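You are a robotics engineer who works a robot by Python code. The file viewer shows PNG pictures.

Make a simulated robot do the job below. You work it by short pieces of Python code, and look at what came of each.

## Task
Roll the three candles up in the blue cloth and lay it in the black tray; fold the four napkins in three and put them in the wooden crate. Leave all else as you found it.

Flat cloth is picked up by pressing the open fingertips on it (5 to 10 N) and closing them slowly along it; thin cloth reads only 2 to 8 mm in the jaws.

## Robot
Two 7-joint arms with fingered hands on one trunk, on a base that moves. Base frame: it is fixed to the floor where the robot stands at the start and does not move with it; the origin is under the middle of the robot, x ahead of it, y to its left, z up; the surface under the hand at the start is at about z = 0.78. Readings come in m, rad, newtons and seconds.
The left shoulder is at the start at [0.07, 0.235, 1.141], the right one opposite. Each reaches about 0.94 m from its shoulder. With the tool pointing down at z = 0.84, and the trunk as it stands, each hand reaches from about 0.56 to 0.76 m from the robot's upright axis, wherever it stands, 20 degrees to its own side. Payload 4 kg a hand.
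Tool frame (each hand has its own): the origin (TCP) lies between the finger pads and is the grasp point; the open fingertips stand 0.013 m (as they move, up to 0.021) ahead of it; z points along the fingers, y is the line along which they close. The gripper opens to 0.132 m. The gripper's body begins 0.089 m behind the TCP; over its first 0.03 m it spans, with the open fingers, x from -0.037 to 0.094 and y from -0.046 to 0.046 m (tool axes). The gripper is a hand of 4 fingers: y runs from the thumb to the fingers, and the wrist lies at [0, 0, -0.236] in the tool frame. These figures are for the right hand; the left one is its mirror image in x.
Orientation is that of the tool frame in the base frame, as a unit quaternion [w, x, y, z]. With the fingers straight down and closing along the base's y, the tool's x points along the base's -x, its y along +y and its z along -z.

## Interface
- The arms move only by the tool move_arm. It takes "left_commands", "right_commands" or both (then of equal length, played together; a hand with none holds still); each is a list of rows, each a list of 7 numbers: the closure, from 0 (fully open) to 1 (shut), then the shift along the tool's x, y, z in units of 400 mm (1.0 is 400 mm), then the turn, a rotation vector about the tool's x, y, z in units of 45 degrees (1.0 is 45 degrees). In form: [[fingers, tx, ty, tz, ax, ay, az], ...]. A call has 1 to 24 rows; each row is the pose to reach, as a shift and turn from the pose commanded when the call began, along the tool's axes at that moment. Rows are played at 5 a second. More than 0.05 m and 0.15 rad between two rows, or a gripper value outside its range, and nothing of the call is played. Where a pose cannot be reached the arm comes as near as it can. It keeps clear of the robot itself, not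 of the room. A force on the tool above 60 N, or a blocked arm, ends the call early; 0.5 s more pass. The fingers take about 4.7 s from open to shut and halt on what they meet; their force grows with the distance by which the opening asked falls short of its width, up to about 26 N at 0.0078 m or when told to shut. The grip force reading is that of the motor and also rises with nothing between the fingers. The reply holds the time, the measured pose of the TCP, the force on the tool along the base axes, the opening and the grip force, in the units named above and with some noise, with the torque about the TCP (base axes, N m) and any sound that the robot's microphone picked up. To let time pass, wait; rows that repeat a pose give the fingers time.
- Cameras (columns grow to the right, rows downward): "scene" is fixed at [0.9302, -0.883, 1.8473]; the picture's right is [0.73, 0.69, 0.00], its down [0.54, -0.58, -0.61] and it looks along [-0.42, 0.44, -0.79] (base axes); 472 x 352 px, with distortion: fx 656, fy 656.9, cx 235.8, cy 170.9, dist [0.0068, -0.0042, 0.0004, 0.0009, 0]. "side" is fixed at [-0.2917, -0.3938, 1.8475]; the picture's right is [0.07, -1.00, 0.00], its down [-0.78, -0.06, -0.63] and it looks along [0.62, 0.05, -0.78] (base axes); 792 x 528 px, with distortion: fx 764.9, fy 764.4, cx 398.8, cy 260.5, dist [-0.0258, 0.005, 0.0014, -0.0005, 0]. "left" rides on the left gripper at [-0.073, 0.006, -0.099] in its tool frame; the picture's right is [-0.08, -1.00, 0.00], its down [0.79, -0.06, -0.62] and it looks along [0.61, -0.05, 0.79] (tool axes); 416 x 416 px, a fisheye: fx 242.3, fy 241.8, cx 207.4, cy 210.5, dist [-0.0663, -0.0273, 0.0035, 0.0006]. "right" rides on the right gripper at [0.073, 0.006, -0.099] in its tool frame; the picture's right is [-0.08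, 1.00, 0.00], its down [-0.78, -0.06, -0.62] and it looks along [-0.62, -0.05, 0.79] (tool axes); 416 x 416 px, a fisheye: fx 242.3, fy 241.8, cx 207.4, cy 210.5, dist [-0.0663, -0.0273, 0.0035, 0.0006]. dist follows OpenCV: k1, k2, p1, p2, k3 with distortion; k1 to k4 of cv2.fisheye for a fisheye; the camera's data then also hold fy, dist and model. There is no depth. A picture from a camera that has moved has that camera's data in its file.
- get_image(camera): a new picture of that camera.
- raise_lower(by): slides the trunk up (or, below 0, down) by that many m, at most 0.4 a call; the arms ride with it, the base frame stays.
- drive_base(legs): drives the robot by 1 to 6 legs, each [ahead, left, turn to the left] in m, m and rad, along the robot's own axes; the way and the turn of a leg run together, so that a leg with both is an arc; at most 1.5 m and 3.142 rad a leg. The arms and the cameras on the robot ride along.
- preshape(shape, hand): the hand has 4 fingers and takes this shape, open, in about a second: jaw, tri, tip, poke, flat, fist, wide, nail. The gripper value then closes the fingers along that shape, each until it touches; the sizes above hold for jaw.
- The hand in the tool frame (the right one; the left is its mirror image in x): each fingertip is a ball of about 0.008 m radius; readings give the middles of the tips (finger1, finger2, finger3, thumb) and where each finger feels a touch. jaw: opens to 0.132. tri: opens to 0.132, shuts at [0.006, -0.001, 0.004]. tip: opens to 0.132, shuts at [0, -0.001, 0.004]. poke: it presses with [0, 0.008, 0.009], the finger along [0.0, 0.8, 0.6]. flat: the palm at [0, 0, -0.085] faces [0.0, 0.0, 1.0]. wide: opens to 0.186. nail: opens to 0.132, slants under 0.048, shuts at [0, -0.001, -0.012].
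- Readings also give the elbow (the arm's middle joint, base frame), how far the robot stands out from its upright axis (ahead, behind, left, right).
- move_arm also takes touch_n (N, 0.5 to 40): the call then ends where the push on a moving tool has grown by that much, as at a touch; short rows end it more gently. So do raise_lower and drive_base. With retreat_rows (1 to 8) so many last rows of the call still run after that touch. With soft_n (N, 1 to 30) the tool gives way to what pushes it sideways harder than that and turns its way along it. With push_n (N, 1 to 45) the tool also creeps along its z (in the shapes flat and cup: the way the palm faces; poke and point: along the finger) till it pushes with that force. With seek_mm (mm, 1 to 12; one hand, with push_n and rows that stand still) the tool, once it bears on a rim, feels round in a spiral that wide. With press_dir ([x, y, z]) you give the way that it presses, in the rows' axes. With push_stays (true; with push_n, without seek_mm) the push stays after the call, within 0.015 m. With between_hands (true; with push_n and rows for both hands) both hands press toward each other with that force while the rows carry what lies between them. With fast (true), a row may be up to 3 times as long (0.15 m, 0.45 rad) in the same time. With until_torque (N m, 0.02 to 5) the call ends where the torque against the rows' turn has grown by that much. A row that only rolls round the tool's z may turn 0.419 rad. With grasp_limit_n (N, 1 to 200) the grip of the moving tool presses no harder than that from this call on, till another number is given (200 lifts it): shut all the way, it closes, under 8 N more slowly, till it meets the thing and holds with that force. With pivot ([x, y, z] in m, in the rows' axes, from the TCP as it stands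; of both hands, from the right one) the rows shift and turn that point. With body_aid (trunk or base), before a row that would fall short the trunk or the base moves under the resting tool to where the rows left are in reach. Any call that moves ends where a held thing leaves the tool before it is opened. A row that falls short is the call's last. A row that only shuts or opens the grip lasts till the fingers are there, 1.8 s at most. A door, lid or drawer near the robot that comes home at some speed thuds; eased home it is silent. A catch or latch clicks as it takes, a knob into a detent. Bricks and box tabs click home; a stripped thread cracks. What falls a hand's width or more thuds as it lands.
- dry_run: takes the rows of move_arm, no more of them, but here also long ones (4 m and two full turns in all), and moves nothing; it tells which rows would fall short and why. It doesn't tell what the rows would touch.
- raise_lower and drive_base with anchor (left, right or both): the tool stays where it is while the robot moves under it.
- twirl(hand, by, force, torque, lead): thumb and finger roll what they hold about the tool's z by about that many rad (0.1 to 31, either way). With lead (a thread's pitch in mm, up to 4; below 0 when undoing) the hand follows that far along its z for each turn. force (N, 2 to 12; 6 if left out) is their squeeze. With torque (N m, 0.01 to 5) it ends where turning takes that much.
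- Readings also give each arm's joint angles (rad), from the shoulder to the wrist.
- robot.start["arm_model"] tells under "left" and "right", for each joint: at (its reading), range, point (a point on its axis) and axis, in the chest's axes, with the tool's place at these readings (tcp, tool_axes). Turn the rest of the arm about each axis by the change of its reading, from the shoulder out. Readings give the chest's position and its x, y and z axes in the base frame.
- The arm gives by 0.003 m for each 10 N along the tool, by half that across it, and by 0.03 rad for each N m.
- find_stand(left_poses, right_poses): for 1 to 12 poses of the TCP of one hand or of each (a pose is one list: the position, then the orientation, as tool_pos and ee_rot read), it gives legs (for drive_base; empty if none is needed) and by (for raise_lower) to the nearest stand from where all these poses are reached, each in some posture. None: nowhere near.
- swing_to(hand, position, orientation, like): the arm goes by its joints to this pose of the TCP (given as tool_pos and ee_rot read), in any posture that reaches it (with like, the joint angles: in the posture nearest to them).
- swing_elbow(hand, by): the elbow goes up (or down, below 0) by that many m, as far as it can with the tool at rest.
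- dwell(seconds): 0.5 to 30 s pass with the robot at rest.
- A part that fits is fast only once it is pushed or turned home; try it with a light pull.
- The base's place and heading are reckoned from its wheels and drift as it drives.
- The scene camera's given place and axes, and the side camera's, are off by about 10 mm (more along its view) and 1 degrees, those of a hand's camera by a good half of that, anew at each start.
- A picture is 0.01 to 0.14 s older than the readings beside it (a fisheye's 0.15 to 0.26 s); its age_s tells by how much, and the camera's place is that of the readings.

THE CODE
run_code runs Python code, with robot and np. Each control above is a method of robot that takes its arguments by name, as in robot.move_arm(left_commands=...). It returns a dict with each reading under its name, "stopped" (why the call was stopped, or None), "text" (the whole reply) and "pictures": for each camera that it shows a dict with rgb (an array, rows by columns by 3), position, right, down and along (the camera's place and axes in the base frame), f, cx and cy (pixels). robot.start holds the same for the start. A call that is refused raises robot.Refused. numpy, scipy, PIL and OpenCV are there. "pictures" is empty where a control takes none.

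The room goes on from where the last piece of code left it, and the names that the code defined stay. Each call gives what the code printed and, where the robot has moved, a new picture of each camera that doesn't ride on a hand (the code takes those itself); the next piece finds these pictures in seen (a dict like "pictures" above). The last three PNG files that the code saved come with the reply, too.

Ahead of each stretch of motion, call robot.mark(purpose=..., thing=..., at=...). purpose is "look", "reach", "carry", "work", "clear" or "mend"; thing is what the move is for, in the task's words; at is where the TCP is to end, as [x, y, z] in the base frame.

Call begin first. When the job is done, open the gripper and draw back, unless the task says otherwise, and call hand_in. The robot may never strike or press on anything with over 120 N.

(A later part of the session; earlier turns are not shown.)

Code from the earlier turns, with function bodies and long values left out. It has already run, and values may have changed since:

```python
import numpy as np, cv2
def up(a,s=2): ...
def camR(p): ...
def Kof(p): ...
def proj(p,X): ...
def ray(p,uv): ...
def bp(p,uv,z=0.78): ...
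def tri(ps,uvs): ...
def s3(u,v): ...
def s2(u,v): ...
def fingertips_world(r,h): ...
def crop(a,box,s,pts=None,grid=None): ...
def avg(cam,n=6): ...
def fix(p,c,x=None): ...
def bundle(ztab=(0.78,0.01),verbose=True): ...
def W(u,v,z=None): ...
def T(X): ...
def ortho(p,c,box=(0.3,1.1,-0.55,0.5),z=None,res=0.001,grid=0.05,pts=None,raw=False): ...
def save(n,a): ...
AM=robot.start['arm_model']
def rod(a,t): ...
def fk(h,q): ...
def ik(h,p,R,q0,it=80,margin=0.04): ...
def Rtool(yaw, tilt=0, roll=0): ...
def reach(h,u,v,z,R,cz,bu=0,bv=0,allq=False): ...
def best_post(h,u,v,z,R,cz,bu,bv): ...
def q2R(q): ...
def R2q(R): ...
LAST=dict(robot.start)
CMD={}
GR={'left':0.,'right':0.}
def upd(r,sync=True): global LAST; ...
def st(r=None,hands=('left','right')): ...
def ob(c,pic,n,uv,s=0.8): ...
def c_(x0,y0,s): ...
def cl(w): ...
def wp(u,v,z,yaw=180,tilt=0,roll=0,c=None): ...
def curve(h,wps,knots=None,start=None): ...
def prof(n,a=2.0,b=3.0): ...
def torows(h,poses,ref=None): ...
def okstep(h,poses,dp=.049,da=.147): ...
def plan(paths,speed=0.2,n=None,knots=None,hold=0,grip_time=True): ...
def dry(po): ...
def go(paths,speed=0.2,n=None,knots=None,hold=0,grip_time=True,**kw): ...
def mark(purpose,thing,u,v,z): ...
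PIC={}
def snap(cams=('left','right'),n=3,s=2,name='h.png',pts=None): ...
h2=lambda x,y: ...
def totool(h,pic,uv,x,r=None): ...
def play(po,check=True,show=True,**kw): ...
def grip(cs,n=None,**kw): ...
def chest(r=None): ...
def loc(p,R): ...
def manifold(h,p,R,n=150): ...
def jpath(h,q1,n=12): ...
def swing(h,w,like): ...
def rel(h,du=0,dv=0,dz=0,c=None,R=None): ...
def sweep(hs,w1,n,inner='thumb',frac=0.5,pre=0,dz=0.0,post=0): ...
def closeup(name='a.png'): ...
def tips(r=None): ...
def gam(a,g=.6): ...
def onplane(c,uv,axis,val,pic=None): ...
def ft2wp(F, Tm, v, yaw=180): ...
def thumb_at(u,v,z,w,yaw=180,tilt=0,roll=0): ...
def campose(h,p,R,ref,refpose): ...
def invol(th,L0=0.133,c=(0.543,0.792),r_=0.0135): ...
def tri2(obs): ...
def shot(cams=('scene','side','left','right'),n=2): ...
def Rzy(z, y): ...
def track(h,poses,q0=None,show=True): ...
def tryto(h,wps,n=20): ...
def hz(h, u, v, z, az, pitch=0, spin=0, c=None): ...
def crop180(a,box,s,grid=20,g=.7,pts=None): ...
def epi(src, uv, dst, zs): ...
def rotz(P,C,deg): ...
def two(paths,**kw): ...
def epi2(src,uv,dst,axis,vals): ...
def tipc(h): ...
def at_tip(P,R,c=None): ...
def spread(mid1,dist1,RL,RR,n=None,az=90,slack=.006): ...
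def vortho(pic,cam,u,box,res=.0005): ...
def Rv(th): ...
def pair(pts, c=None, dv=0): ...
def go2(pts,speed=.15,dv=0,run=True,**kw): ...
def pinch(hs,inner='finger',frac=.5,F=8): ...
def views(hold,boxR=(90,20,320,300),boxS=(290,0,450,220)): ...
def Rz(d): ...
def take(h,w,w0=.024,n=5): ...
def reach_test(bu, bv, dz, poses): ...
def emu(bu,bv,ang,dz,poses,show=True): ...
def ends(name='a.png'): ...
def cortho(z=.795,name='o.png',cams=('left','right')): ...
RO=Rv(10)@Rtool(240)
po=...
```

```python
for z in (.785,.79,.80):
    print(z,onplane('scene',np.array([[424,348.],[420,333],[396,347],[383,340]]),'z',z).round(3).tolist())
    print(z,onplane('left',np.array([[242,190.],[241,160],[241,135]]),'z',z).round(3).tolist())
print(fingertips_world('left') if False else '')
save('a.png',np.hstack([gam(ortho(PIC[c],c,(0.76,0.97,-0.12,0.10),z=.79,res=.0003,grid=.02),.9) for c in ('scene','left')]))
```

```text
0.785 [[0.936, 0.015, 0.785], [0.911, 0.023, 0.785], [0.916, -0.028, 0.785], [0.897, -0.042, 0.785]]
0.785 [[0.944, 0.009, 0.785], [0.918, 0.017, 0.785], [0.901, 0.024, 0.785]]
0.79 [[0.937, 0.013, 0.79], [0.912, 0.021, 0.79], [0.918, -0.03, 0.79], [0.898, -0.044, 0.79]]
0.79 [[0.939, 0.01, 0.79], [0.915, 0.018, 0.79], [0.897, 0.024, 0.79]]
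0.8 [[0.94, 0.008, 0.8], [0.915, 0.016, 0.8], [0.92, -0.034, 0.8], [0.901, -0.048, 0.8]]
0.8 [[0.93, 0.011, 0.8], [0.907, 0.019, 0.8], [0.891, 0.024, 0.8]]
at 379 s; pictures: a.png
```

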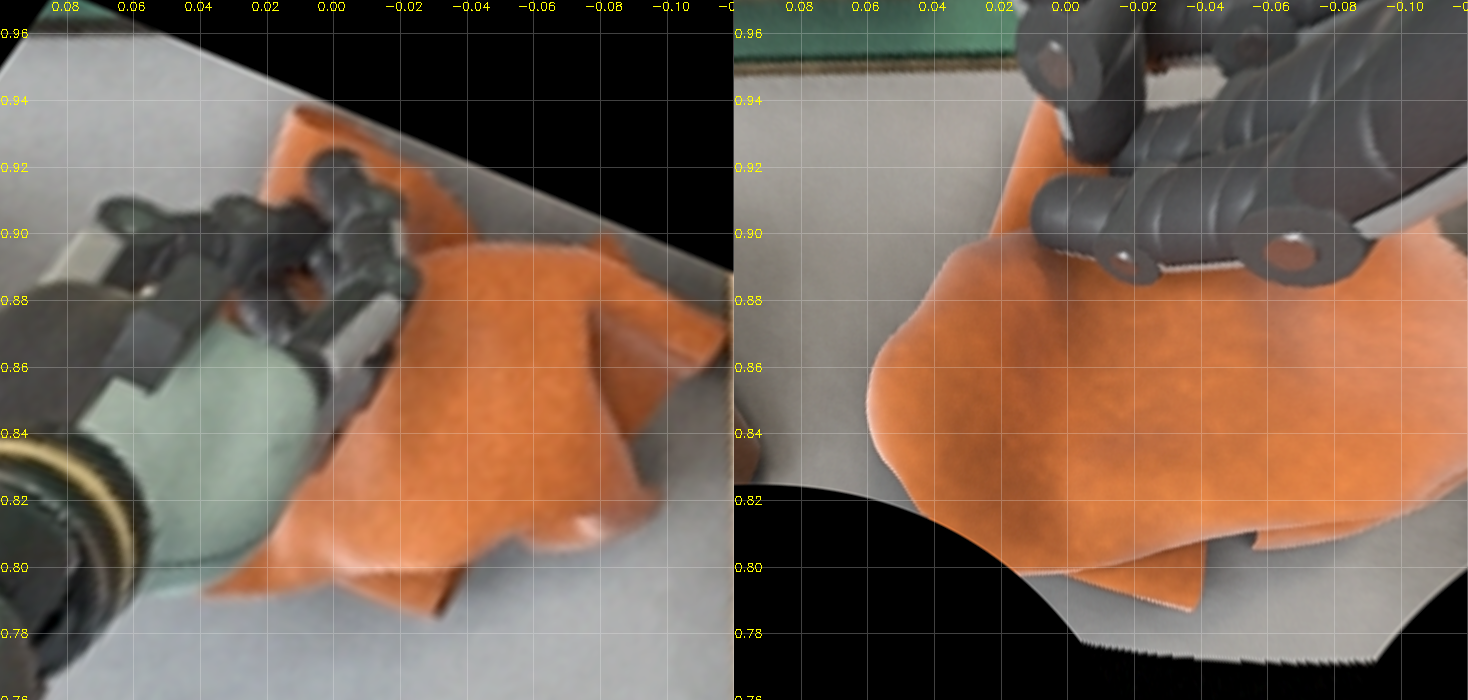

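```python
mark('mend','orange napkin',0.916,0.008,0.792)
R1=Rv(2)@Rtool(250)
p,R=CMD['left']
po=plan({'left':[at_tip((0.913,0.002,0.813),Rv(6)@Rtool(245),cl(.02)),at_tip((0.916,0.007,0.803),R1,cl(.032))]},n=7)
r=play(po)
r=play({'left':[rel('left',dz=-.003*k) for k in range(1,8)]},touch_n=4,check=False)
```

```text
rows 7
t 382.7 stopped None {}
  left T [0.9175, 0.0088, 0.8083] y [-0.34, -0.94, -0.01] z [0.04, 0.0, -1.0] F [0.0, -0.3, 0.1] w 0.0319 gf 0.1 elb [0.61, 0.01, 1.21] q [1.31, 0.05, -2.54, 0.29, -0.82, 0.74, 0.46]
off by left [-0.002  -0.0002  0.0129]
  >> ['left hand out of reach, approached as far as the arm can: row 4 (row 4: joint 3 at its end (1 is at the shoulder); short by 0.004 m and 0.0 rad)']
rows 7
t 384.3 stopped None {}
  left T [0.9138, 0.0068, 0.7999] y [-0.34, -0.94, -0.01] z [0.04, -0.0, -1.0] F [0.1, 0.2, 0.2] w 0.0319 gf 0.0 elb [0.61, 0.02, 1.23] q [1.34, 0.09, -2.52, 0.4, -0.77, 0.68, 0.51]
at 384 s; pictures: scene, side
```

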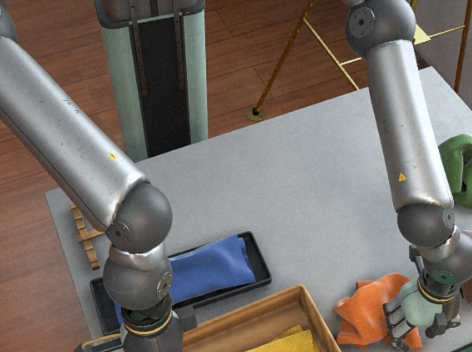

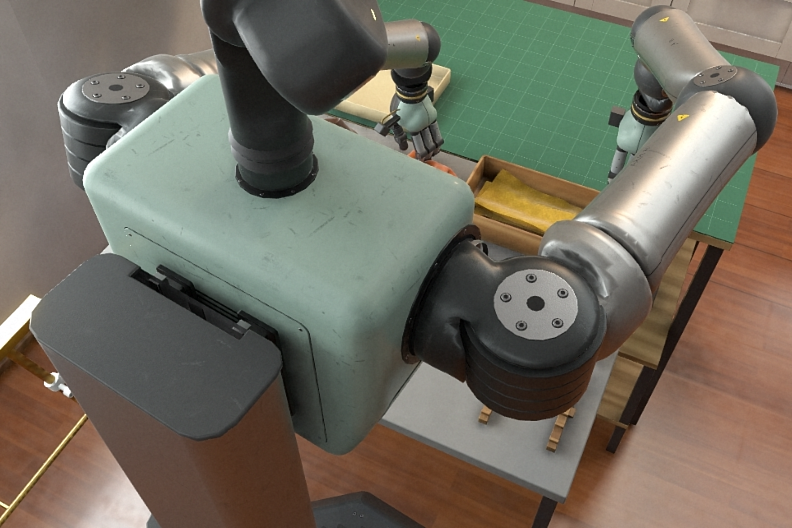

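```python
print(chest()[0], T(chest()[0]))
R1=Rv(7)@Rtool(250)
po=plan({'left':[at_tip((0.916,0.007,0.793),R1),]},n=3)
po['left']+= [at_tip((0.916,0.007,z),R1,GR['left']) for z in (.790,.787,.784,.781)]
print(dry(po)); track('left',po['left'])
r=play(po,touch_n=4)
shot(('left','scene'),n=1); shot(('left','scene'),n=2)
save('a.png',np.hstack([gam(crop(PIC['left']['rgb'],(60,0,360,300),3,grid=20),.9),gam(crop(PIC['scene']['rgb'],(360,252,460,352),9,grid=10),.9)]))
```

```text
[ 0.1091 -0.2374  1.3273] [ 0.19008736 -0.17924387  1.3273    ]
True
left err 0.0001 margin 0.09 q [ 1.35  0.16 -2.38  0.53 -0.76  0.45  0.48] elb [0.62 0.05 1.23]
  >> ["stopped in row 6 (left hand): the force on the tool changed by as much as was asked; the commanded pose now lies on the row's line, as far along as the tool got"]
rows 7
t 386.0 stopped stopped in row 6 (left hand): the force on the tool changed by as much as was asked; the commanded pose now lies on the row's line, as far along as the tool got {}
  left T [0.9147, 0.0067, 0.7992] y [-0.34, -0.94, -0.04] z [0.12, 0.0, -0.99] F [0.1, -0.2, 1.2] w 0.0313 gf 0.2 elb [0.62, 0.06, 1.24] q [1.37, 0.22, -2.23, 0.61, -0.86, 0.34, 0.39]
at 386 s; pictures: scene, side, a.png
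```

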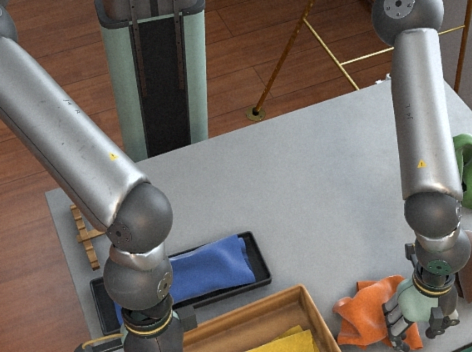

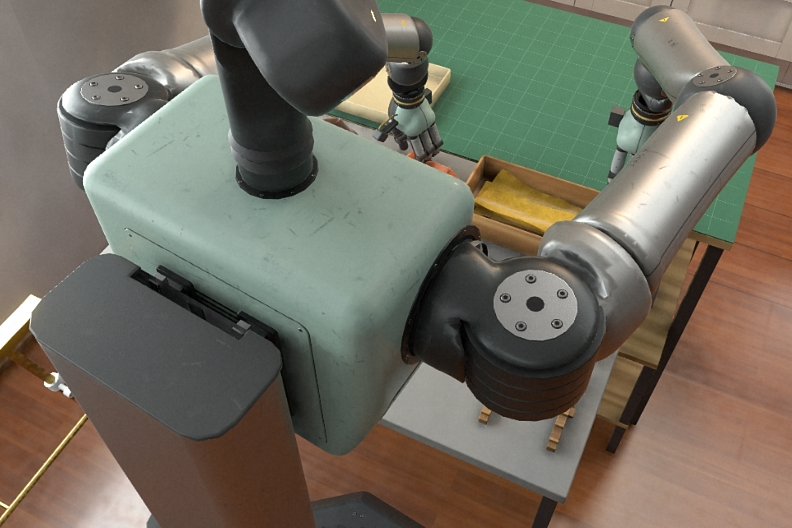

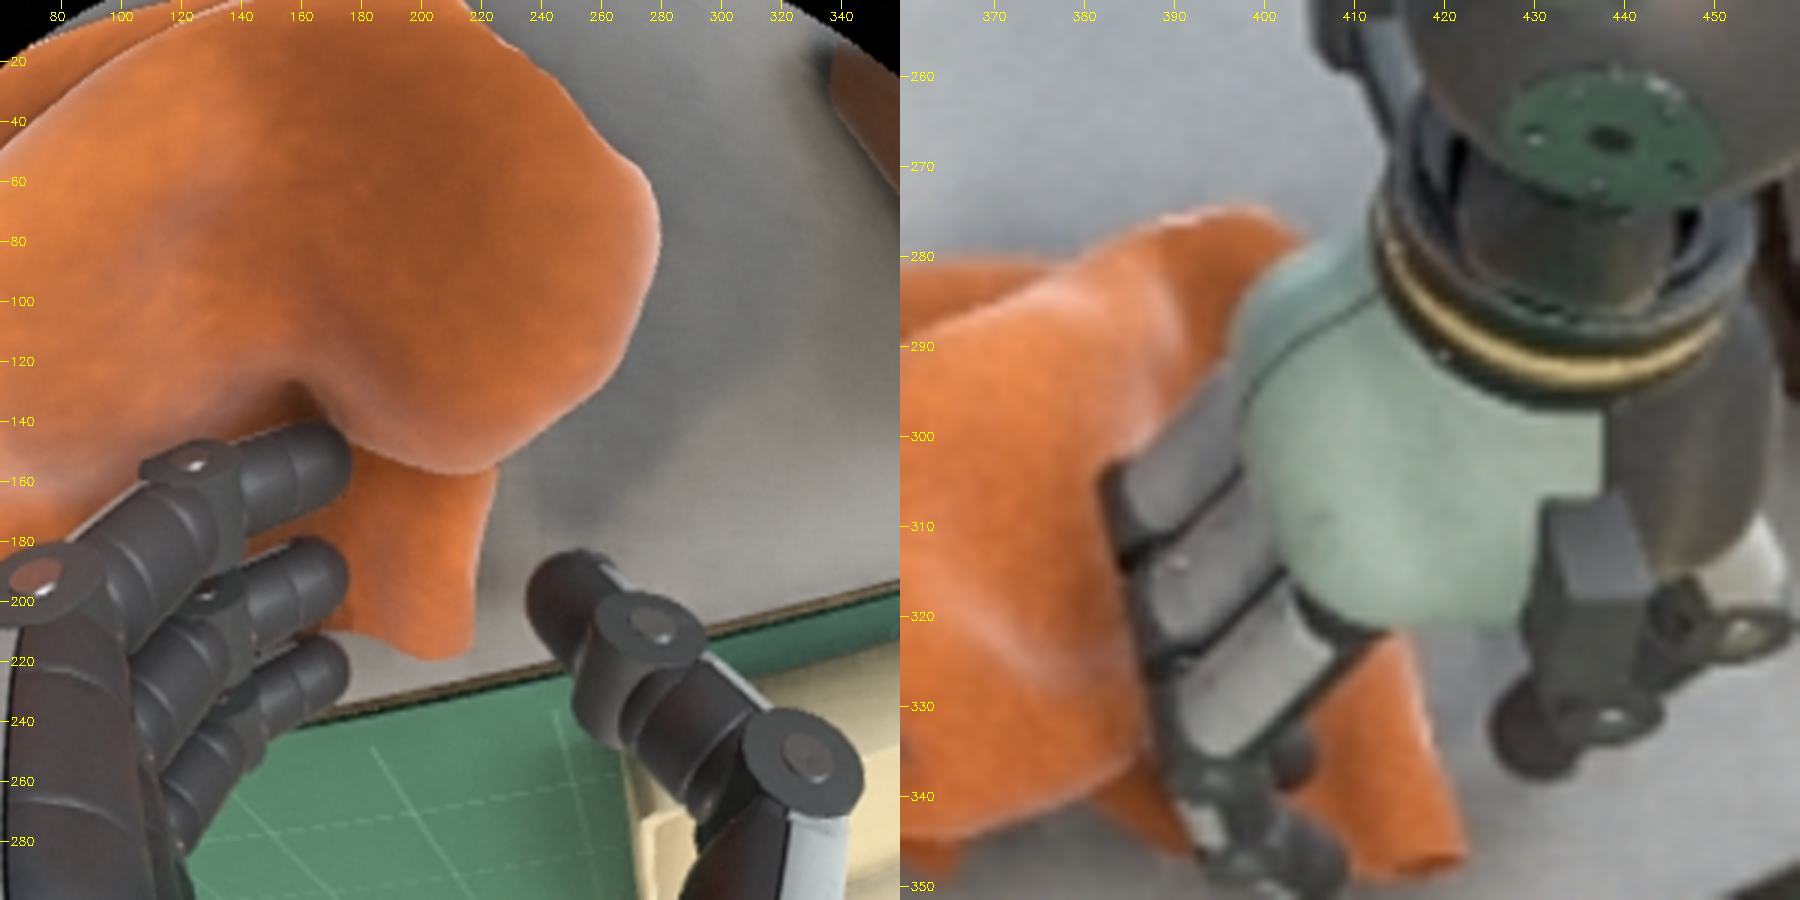

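```python
hs=('left',)
r=play({h:[rel(h,dz=-.003)]*3 for h in hs},push_n=8,check=False,show=False); st(r,hs)
r=play(sweep(hs,0.0,9,inner='finger',frac=.15,dz=.001,post=2),push_n=7,grasp_limit_n=7,check=False,show=False); st(r,hs)
shot(('left','scene'),n=1); shot(('left','scene'),n=2)
save('a.png',np.hstack([gam(crop(PIC['left']['rgb'],(60,0,360,300),3,grid=20),.9),gam(crop(PIC['scene']['rgb'],(360,252,460,352),9,grid=10),.9)]))
```

```text
t 387.1 stopped None {}
  left T [0.9151, 0.0064, 0.7974] y [-0.34, -0.94, -0.04] z [0.12, -0.0, -0.99] F [-0.4, 0.1, 7.5] w 0.0319 gf 0.0 elb [0.62, 0.06, 1.24] q [1.36, 0.2, -2.24, 0.56, -0.86, 0.37, 0.38]
t 391.1 stopped None {}
  left T [0.9136, 0.0009, 0.7949] y [-0.34, -0.94, -0.04] z [0.12, -0.0, -0.99] F [-1.0, -0.7, 6.3] w 0.0074 gf 7.4 elb [0.61, 0.05, 1.23] q [1.36, 0.19, -2.24, 0.56, -0.86, 0.37, 0.39]
at 391 s; pictures: scene, side, a.png
```

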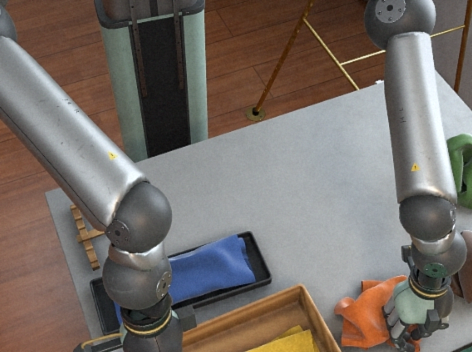

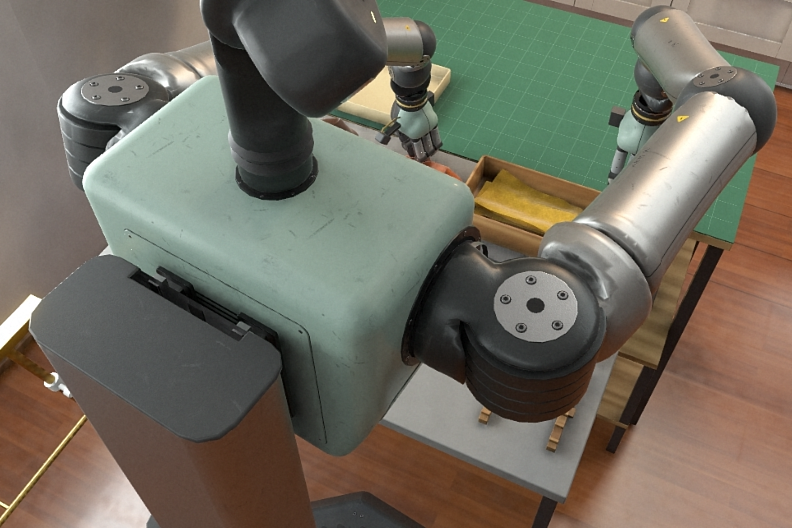

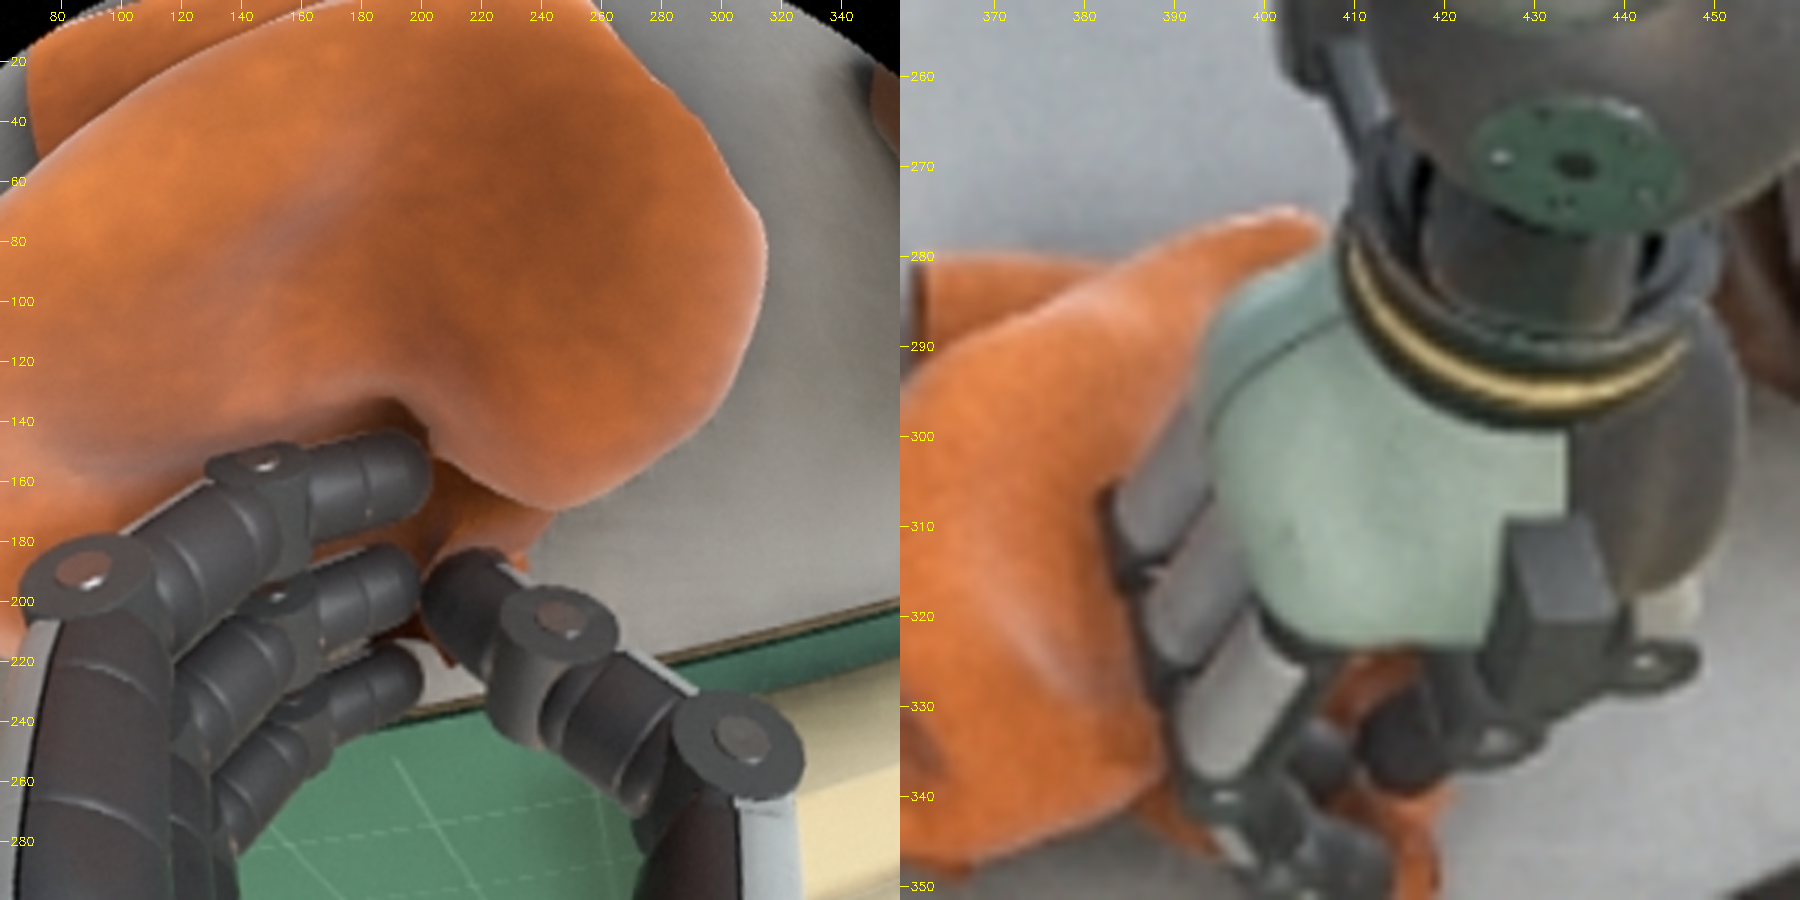

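```python
PL=[at_tip((0.905,0.003,0.84),Rv(8)@Rtool(250)),at_tip((0.86,0.0,0.96),Rv(8)@Rtool(245)),at_tip((0.75,-0.02,1.10),Rv(5)@Rtool(235)),at_tip((0.64,-0.06,1.17),Rtool(225))]
for az in (50,70):
    PR=[(W(0.78,-0.40,1.0),Rtool(178,0,-25),cl(.036)),(W(0.66,-0.34,1.01),hz('right',0,0,0,(az+88)/2,pitch=30)[1],cl(.036)),hz('right',0.57,-0.27,1.0,az,pitch=0,c=cl(.036))]
    po=two({'left':PL,'right':PR},speed=.16)
```

```text
rows 21 True
left err 0.0002 margin 0.04 q [ 2.23  0.66 -1.86  2.1  -1.43  0.51  0.72] elb [0.54 0.21 1.5 ]
right err 0.0003 margin 0.31 q [ 0.63  1.11 -1.84  2.18  0.67  0.19 -0.92] elb [ 0.3  -0.73  1.18]
rows 19 True
left err 0.0002 margin 0.04 q [ 2.23  0.66 -1.86  2.1  -1.43  0.51  0.72] elb [0.54 0.21 1.5 ]
right err 0.0002 margin 0.4 q [ 0.77  1.14 -1.73  2.03  0.3   0.52 -0.78] elb [ 0.31 -0.73  1.2 ]
at 391 s; pictures: scene, side
```

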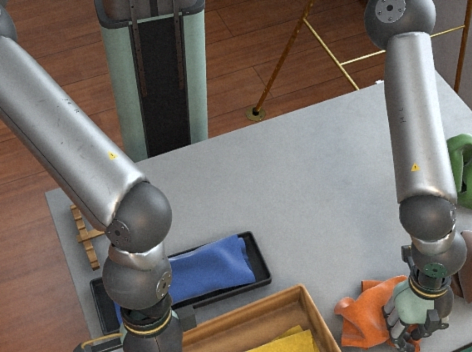

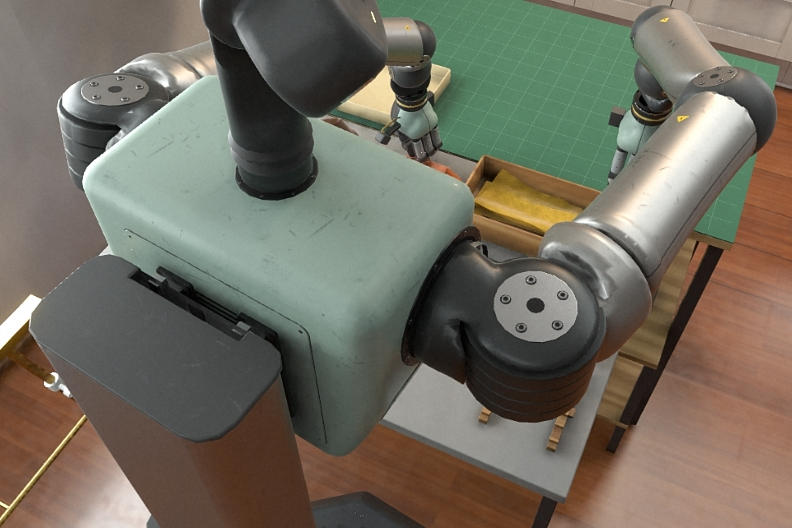

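```python
print(np.round(AM['left']['range'],2).tolist())
PL=[at_tip((0.905,0.003,0.84),Rv(9)@Rtool(250)),at_tip((0.86,0.0,0.96),Rv(12)@Rtool(245)),at_tip((0.76,-0.02,1.10),Rv(14)@Rtool(235)),at_tip((0.66,-0.06,1.17),Rv(15)@Rtool(225))]
az=65
PR=[(W(0.78,-0.40,1.0),Rtool(178,0,-25),cl(.036)),(W(0.67,-0.34,1.01),hz('right',0,0,0,(az+88)/2,pitch=30)[1],cl(.036)),hz('right',0.585,-0.26,1.0,az,pitch=0,c=cl(.036))]
po=two({'left':PL,'right':PR},speed=.14)
mark('carry','orange napkin',0.66,-0.06,1.17)
r=play(po)
HOLD='left'
shot(n=1); shot(n=1); shot(n=2)
save('a.png',np.hstack([crop180(PIC['right']['rgb'],(60,0,360,330),3,g=.8),gam(crop(PIC['left']['rgb'],(60,0,360,330),3,grid=20),.9)]))
save('b.png',gam(crop(PIC['scene']['rgb'],(220,60,472,320),5,grid=20),.9))
```

```text
[[-1.15, 2.97], [-0.4, 2.57], [-2.57, 2.57], [0.03, 2.51], [-1.47, 1.47], [-2.01, 2.01], [-3.0, 3.0]]
rows 22 True
left err 0.0002 margin 0.05 q [ 2.24  0.69 -1.82  2.26 -1.42  0.25  0.86] elb [0.53 0.22 1.5 ]
right err 0.0002 margin 0.4 q [ 0.74  1.1  -1.73  2.05  0.37  0.41 -0.78] elb [ 0.32 -0.73  1.19]
off by left [-0.0003  0.0019 -0.0046]
rows 22
t 396.8 stopped None {}
  left T [0.6584, -0.0581, 1.1702] y [-0.68, -0.71, -0.18] z [0.26, -0.0, -0.97] F [0.0, 0.4, -0.7] w 0.0068 gf 7.0 elb [0.5, 0.22, 1.53] q [2.4, 0.66, -2.02, 2.28, -1.25, 0.28, 0.88]
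  right T [0.5847, -0.259, 0.999] y [-0.91, 0.42, -0.0] z [0.42, 0.91, -0.0] F [-0.4, 0.3, 1.3] w 0.0369 gf 0.1 elb [0.32, -0.73, 1.19] q [0.75, 1.1, -1.74, 2.05, 0.37, 0.4, -0.78]
at 398 s; pictures: scene, side, a.png, b.png
```

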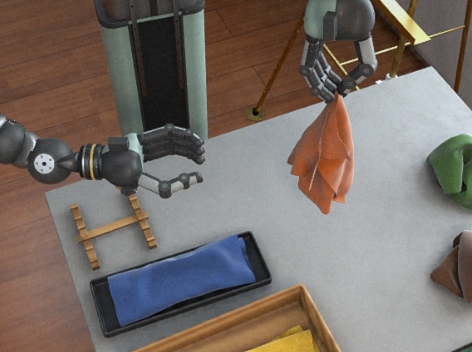

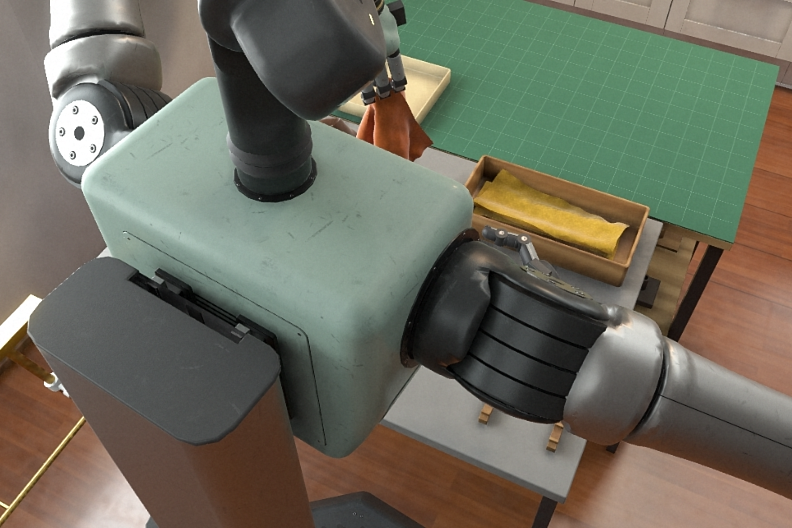

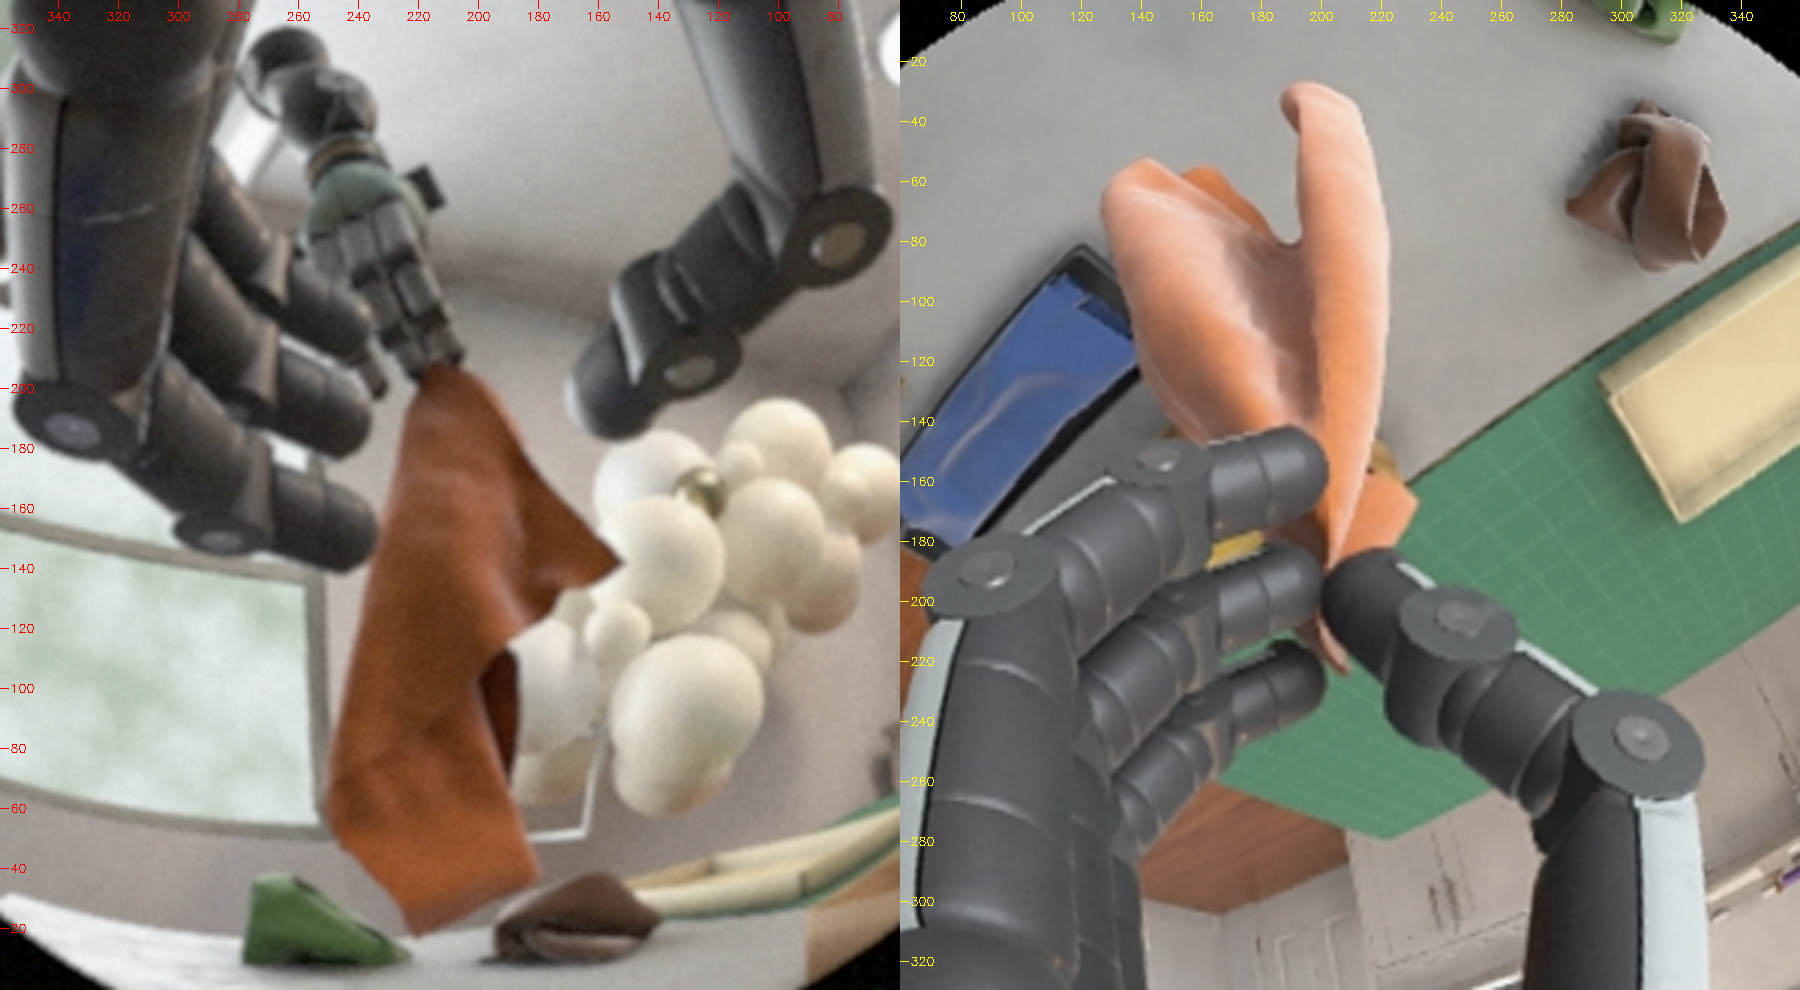

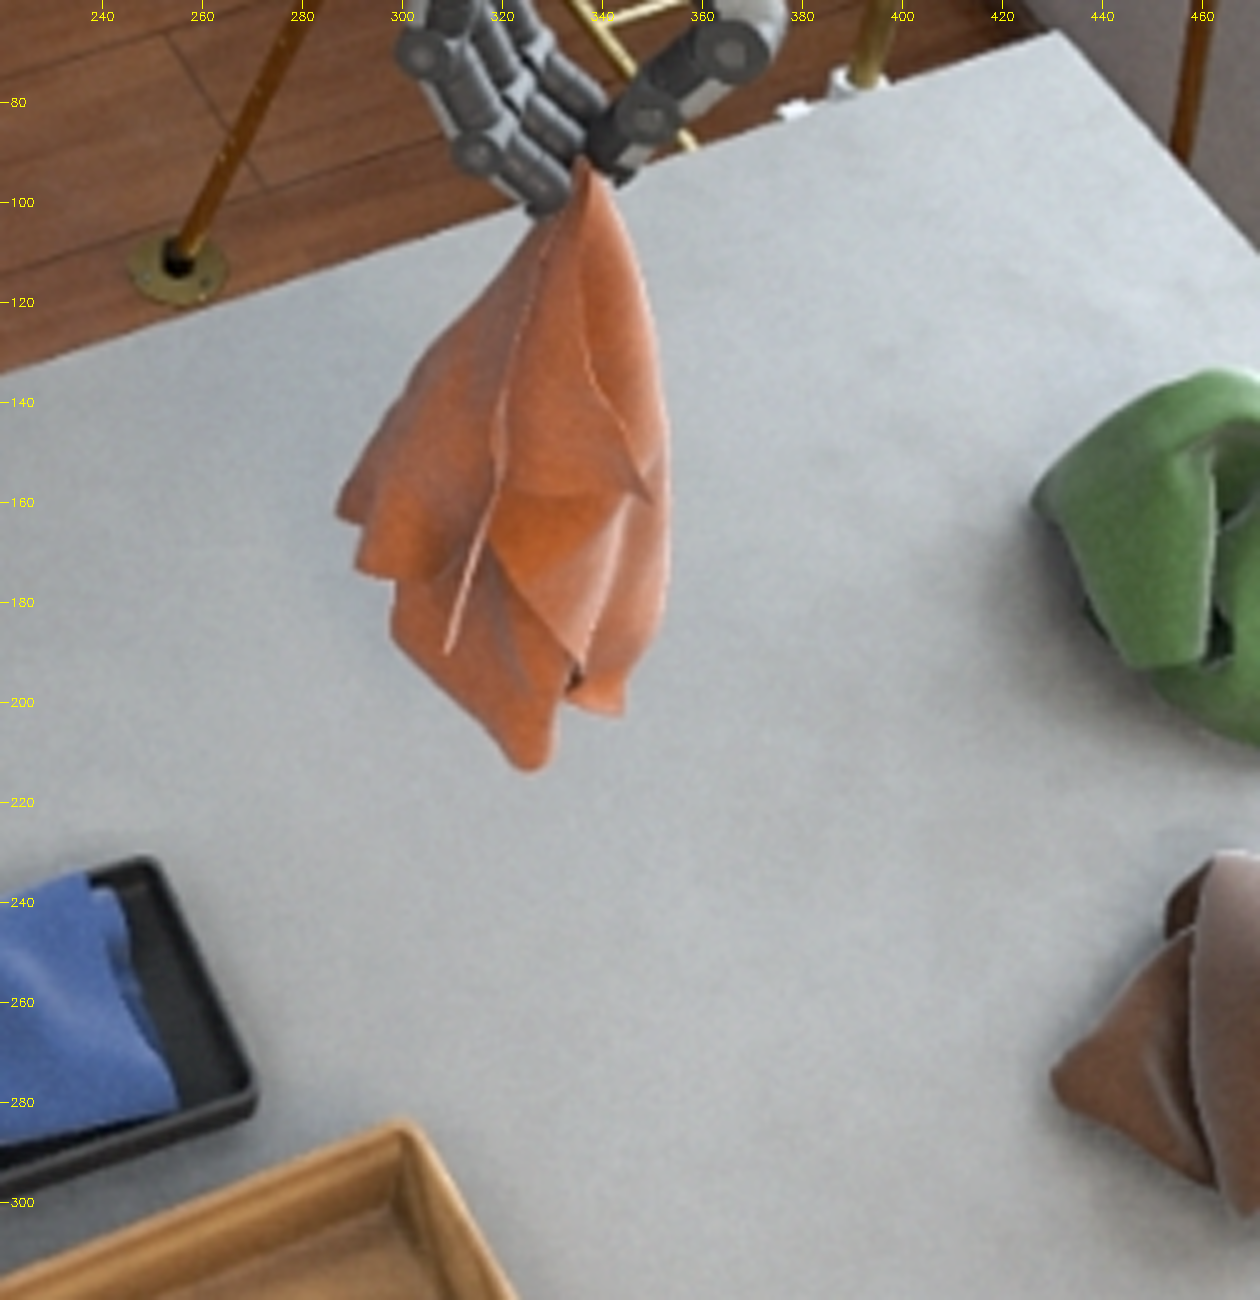

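```python
shot(n=3)
save('a.png',np.hstack([crop180(PIC['right']['rgb'],(140,90,240,220),7,g=.7,grid=10),gam(crop(PIC['side']['rgb'],(350,60,450,190),7,grid=10),.8)]))
save('b.png',gam(crop(PIC['scene']['rgb'],(280,85,365,220),8,grid=10),.9))
print(tri2([(PIC['right'],'right',(152,141)),(PIC['scene'],'scene',(309,190)),(PIC['side'],'side',(433,143))]))
print(tri2([(PIC['right'],'right',(152,141)),(PIC['scene'],'scene',(309,190))]))
```

```text
(array([ 0.7206, -0.1206,  1.0319]), [0.005, 0.004, 0.002])
(array([ 0.7205, -0.122 ,  1.0317]), [0.0044, 0.0044])
at 398 s; pictures: a.png, b.png
```

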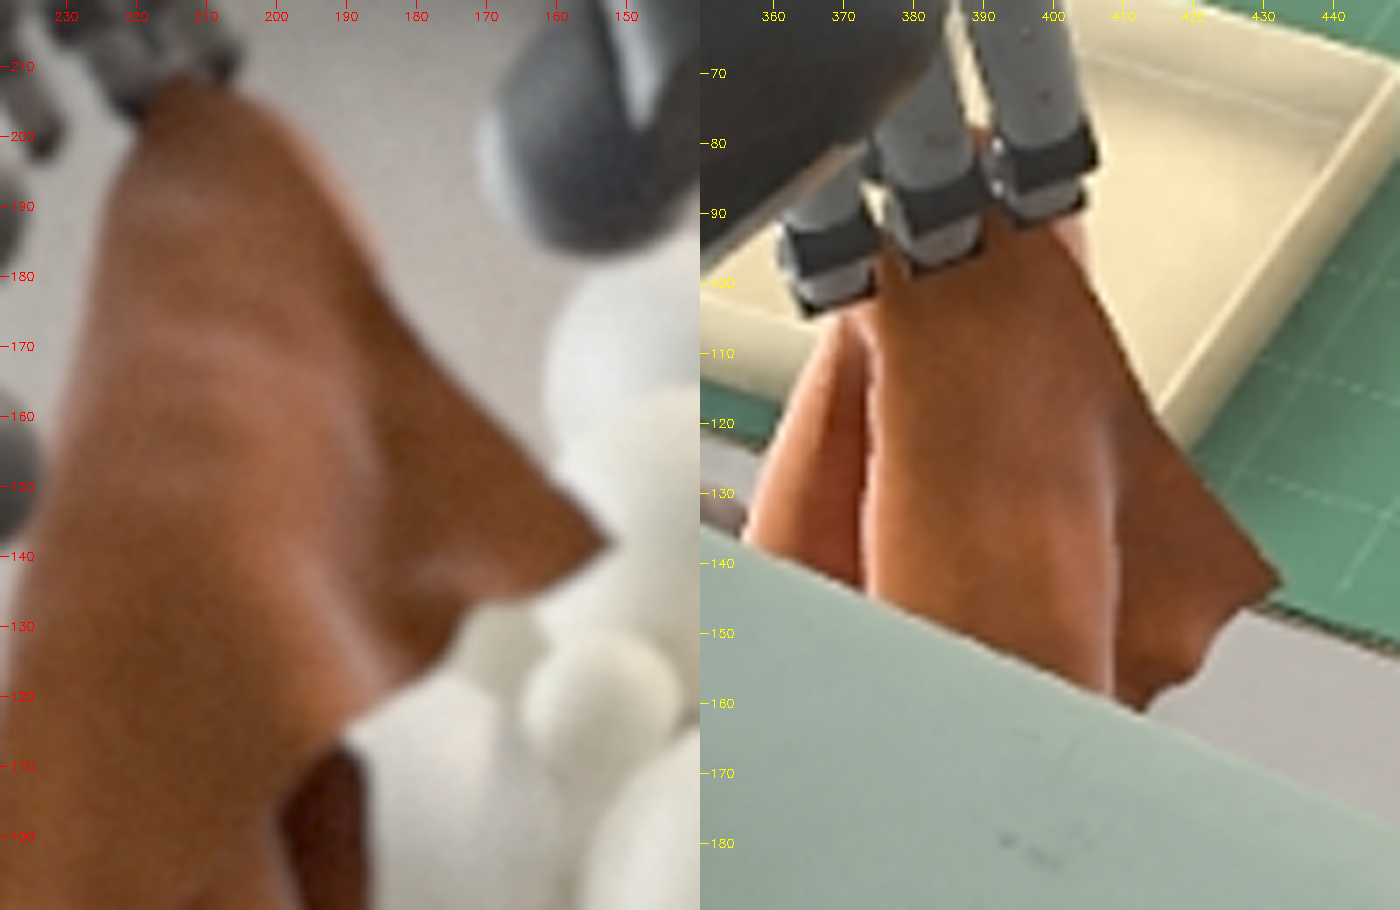

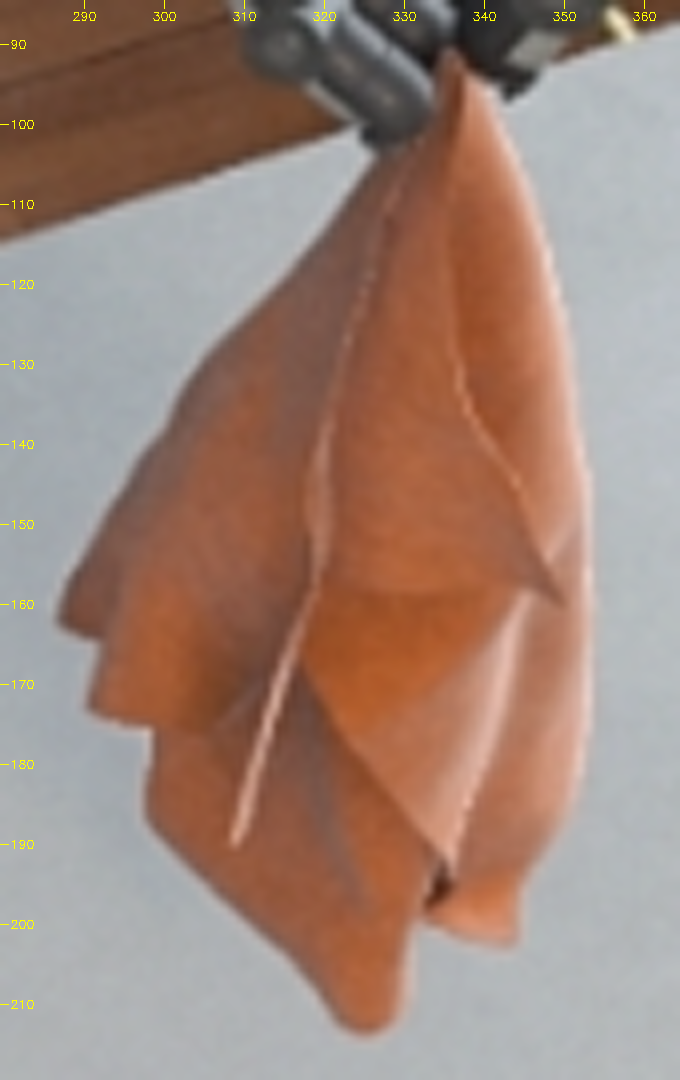

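```python
def hzt(h,P,az,pitch=0,spin=0,c=None,back=0):
    R=hz(h,0,0,0,az,pitch,spin)[1]; p,R,c=at_tip(P,R,c); return (p-R[:,2]*back,R,c)
C=tipc('left'); print(C)
K=rotz((0.7205,-0.121,1.032),C,-65); print(K)
az=69; d=np.array([np.cos(np.radians(az)),np.sin(np.radians(az)),0])
G=K+d*.022+np.array([0,0,.006])
R0=CMD['left'][1]
RL=Rv(6)@Rz(-65)@Rv(-6)@R0
po=two({'left':[at_tip(C,RL)],'right':[hzt('right',G,az,25,c=cl(.04),back=.075)]},speed=.14)
track('right',[hzt('right',G,az,25)],q0=track('right',po['right'],show=False)[0])
```

```text
[ 0.66 -0.06  1.17]
[ 0.63028363 -0.14061134  1.032     ]
rows 16 True
left err 0.0002 margin 0.22 q [ 2.42  0.76 -2.08  2.22 -1.14  0.37 -0.37] elb [0.49 0.25 1.52]
right err 0.0003 margin 0.21 q [ 1.21  0.98 -1.62  2.3  -0.28 -0.15 -0.36] elb [ 0.4  -0.71  1.25]
right err 0.0002 margin 0.37 q [ 1.16  0.75 -1.64  2.15 -0.24 -0.23 -0.38] elb [ 0.46 -0.66  1.22]
at 398 s; pictures: scene, side
```

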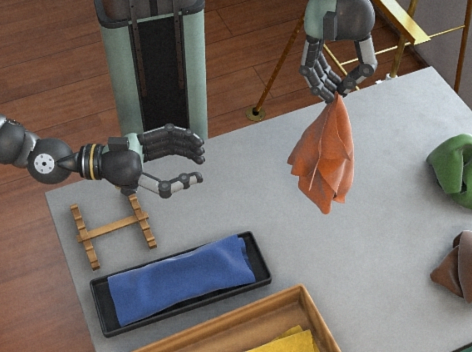

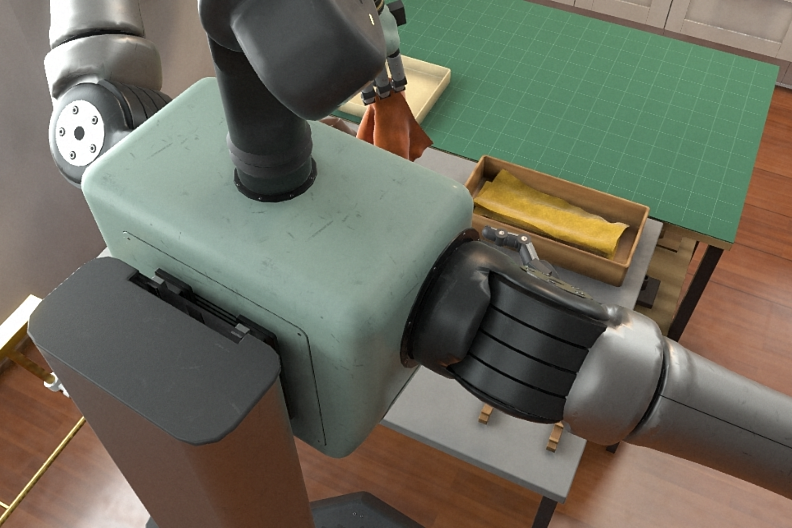

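```python
mark('reach','orange napkin corner',*G)
r=play(po)
def look2(oth,boxO=(100,20,320,260),boxS=(230,70,370,220),boxD=(340,50,470,200)):
    shot(n=1); shot(n=1); shot(n=2)
    hold='left' if oth=='right' else 'right'
    save('a.png',np.hstack([crop180(PIC[oth]['rgb'],boxO,4,g=.75,grid=10),gam(crop(PIC[hold]['rgb'],(90,0,330,boxO[3]-boxO[1]),4,grid=20),.9)]))
    H=boxS[3]-boxS[1]
    save('b.png',np.hstack([gam(crop(PIC['scene']['rgb'],boxS,6,grid=10),.9),gam(crop(PIC['side']['rgb'],(boxD[0],boxD[1],boxD[2],boxD[1]+H),6,grid=10),.8)]))
look2('right')
```

```text
off by left [-0.0005  0.0026 -0.005 ]
rows 16
t 402.1 stopped None {}
  left T [0.6587, -0.0567, 1.1699] y [-0.92, 0.34, -0.21] z [0.17, -0.15, -0.97] F [-0.2, 0.2, -0.6] w 0.0059 gf 7.1 elb [0.49, 0.25, 1.52] q [2.42, 0.79, -2.08, 2.25, -1.14, 0.35, -0.37]
  right T [0.6117, -0.1859, 1.0706] y [-0.94, 0.35, -0.0] z [0.32, 0.85, -0.42] F [-0.4, -0.1, 0.4] w 0.04 gf 0.2 elb [0.4, -0.71, 1.24] q [1.19, 0.97, -1.61, 2.31, -0.29, -0.16, -0.36]
at 404 s; pictures: scene, side, a.png, b.png
```

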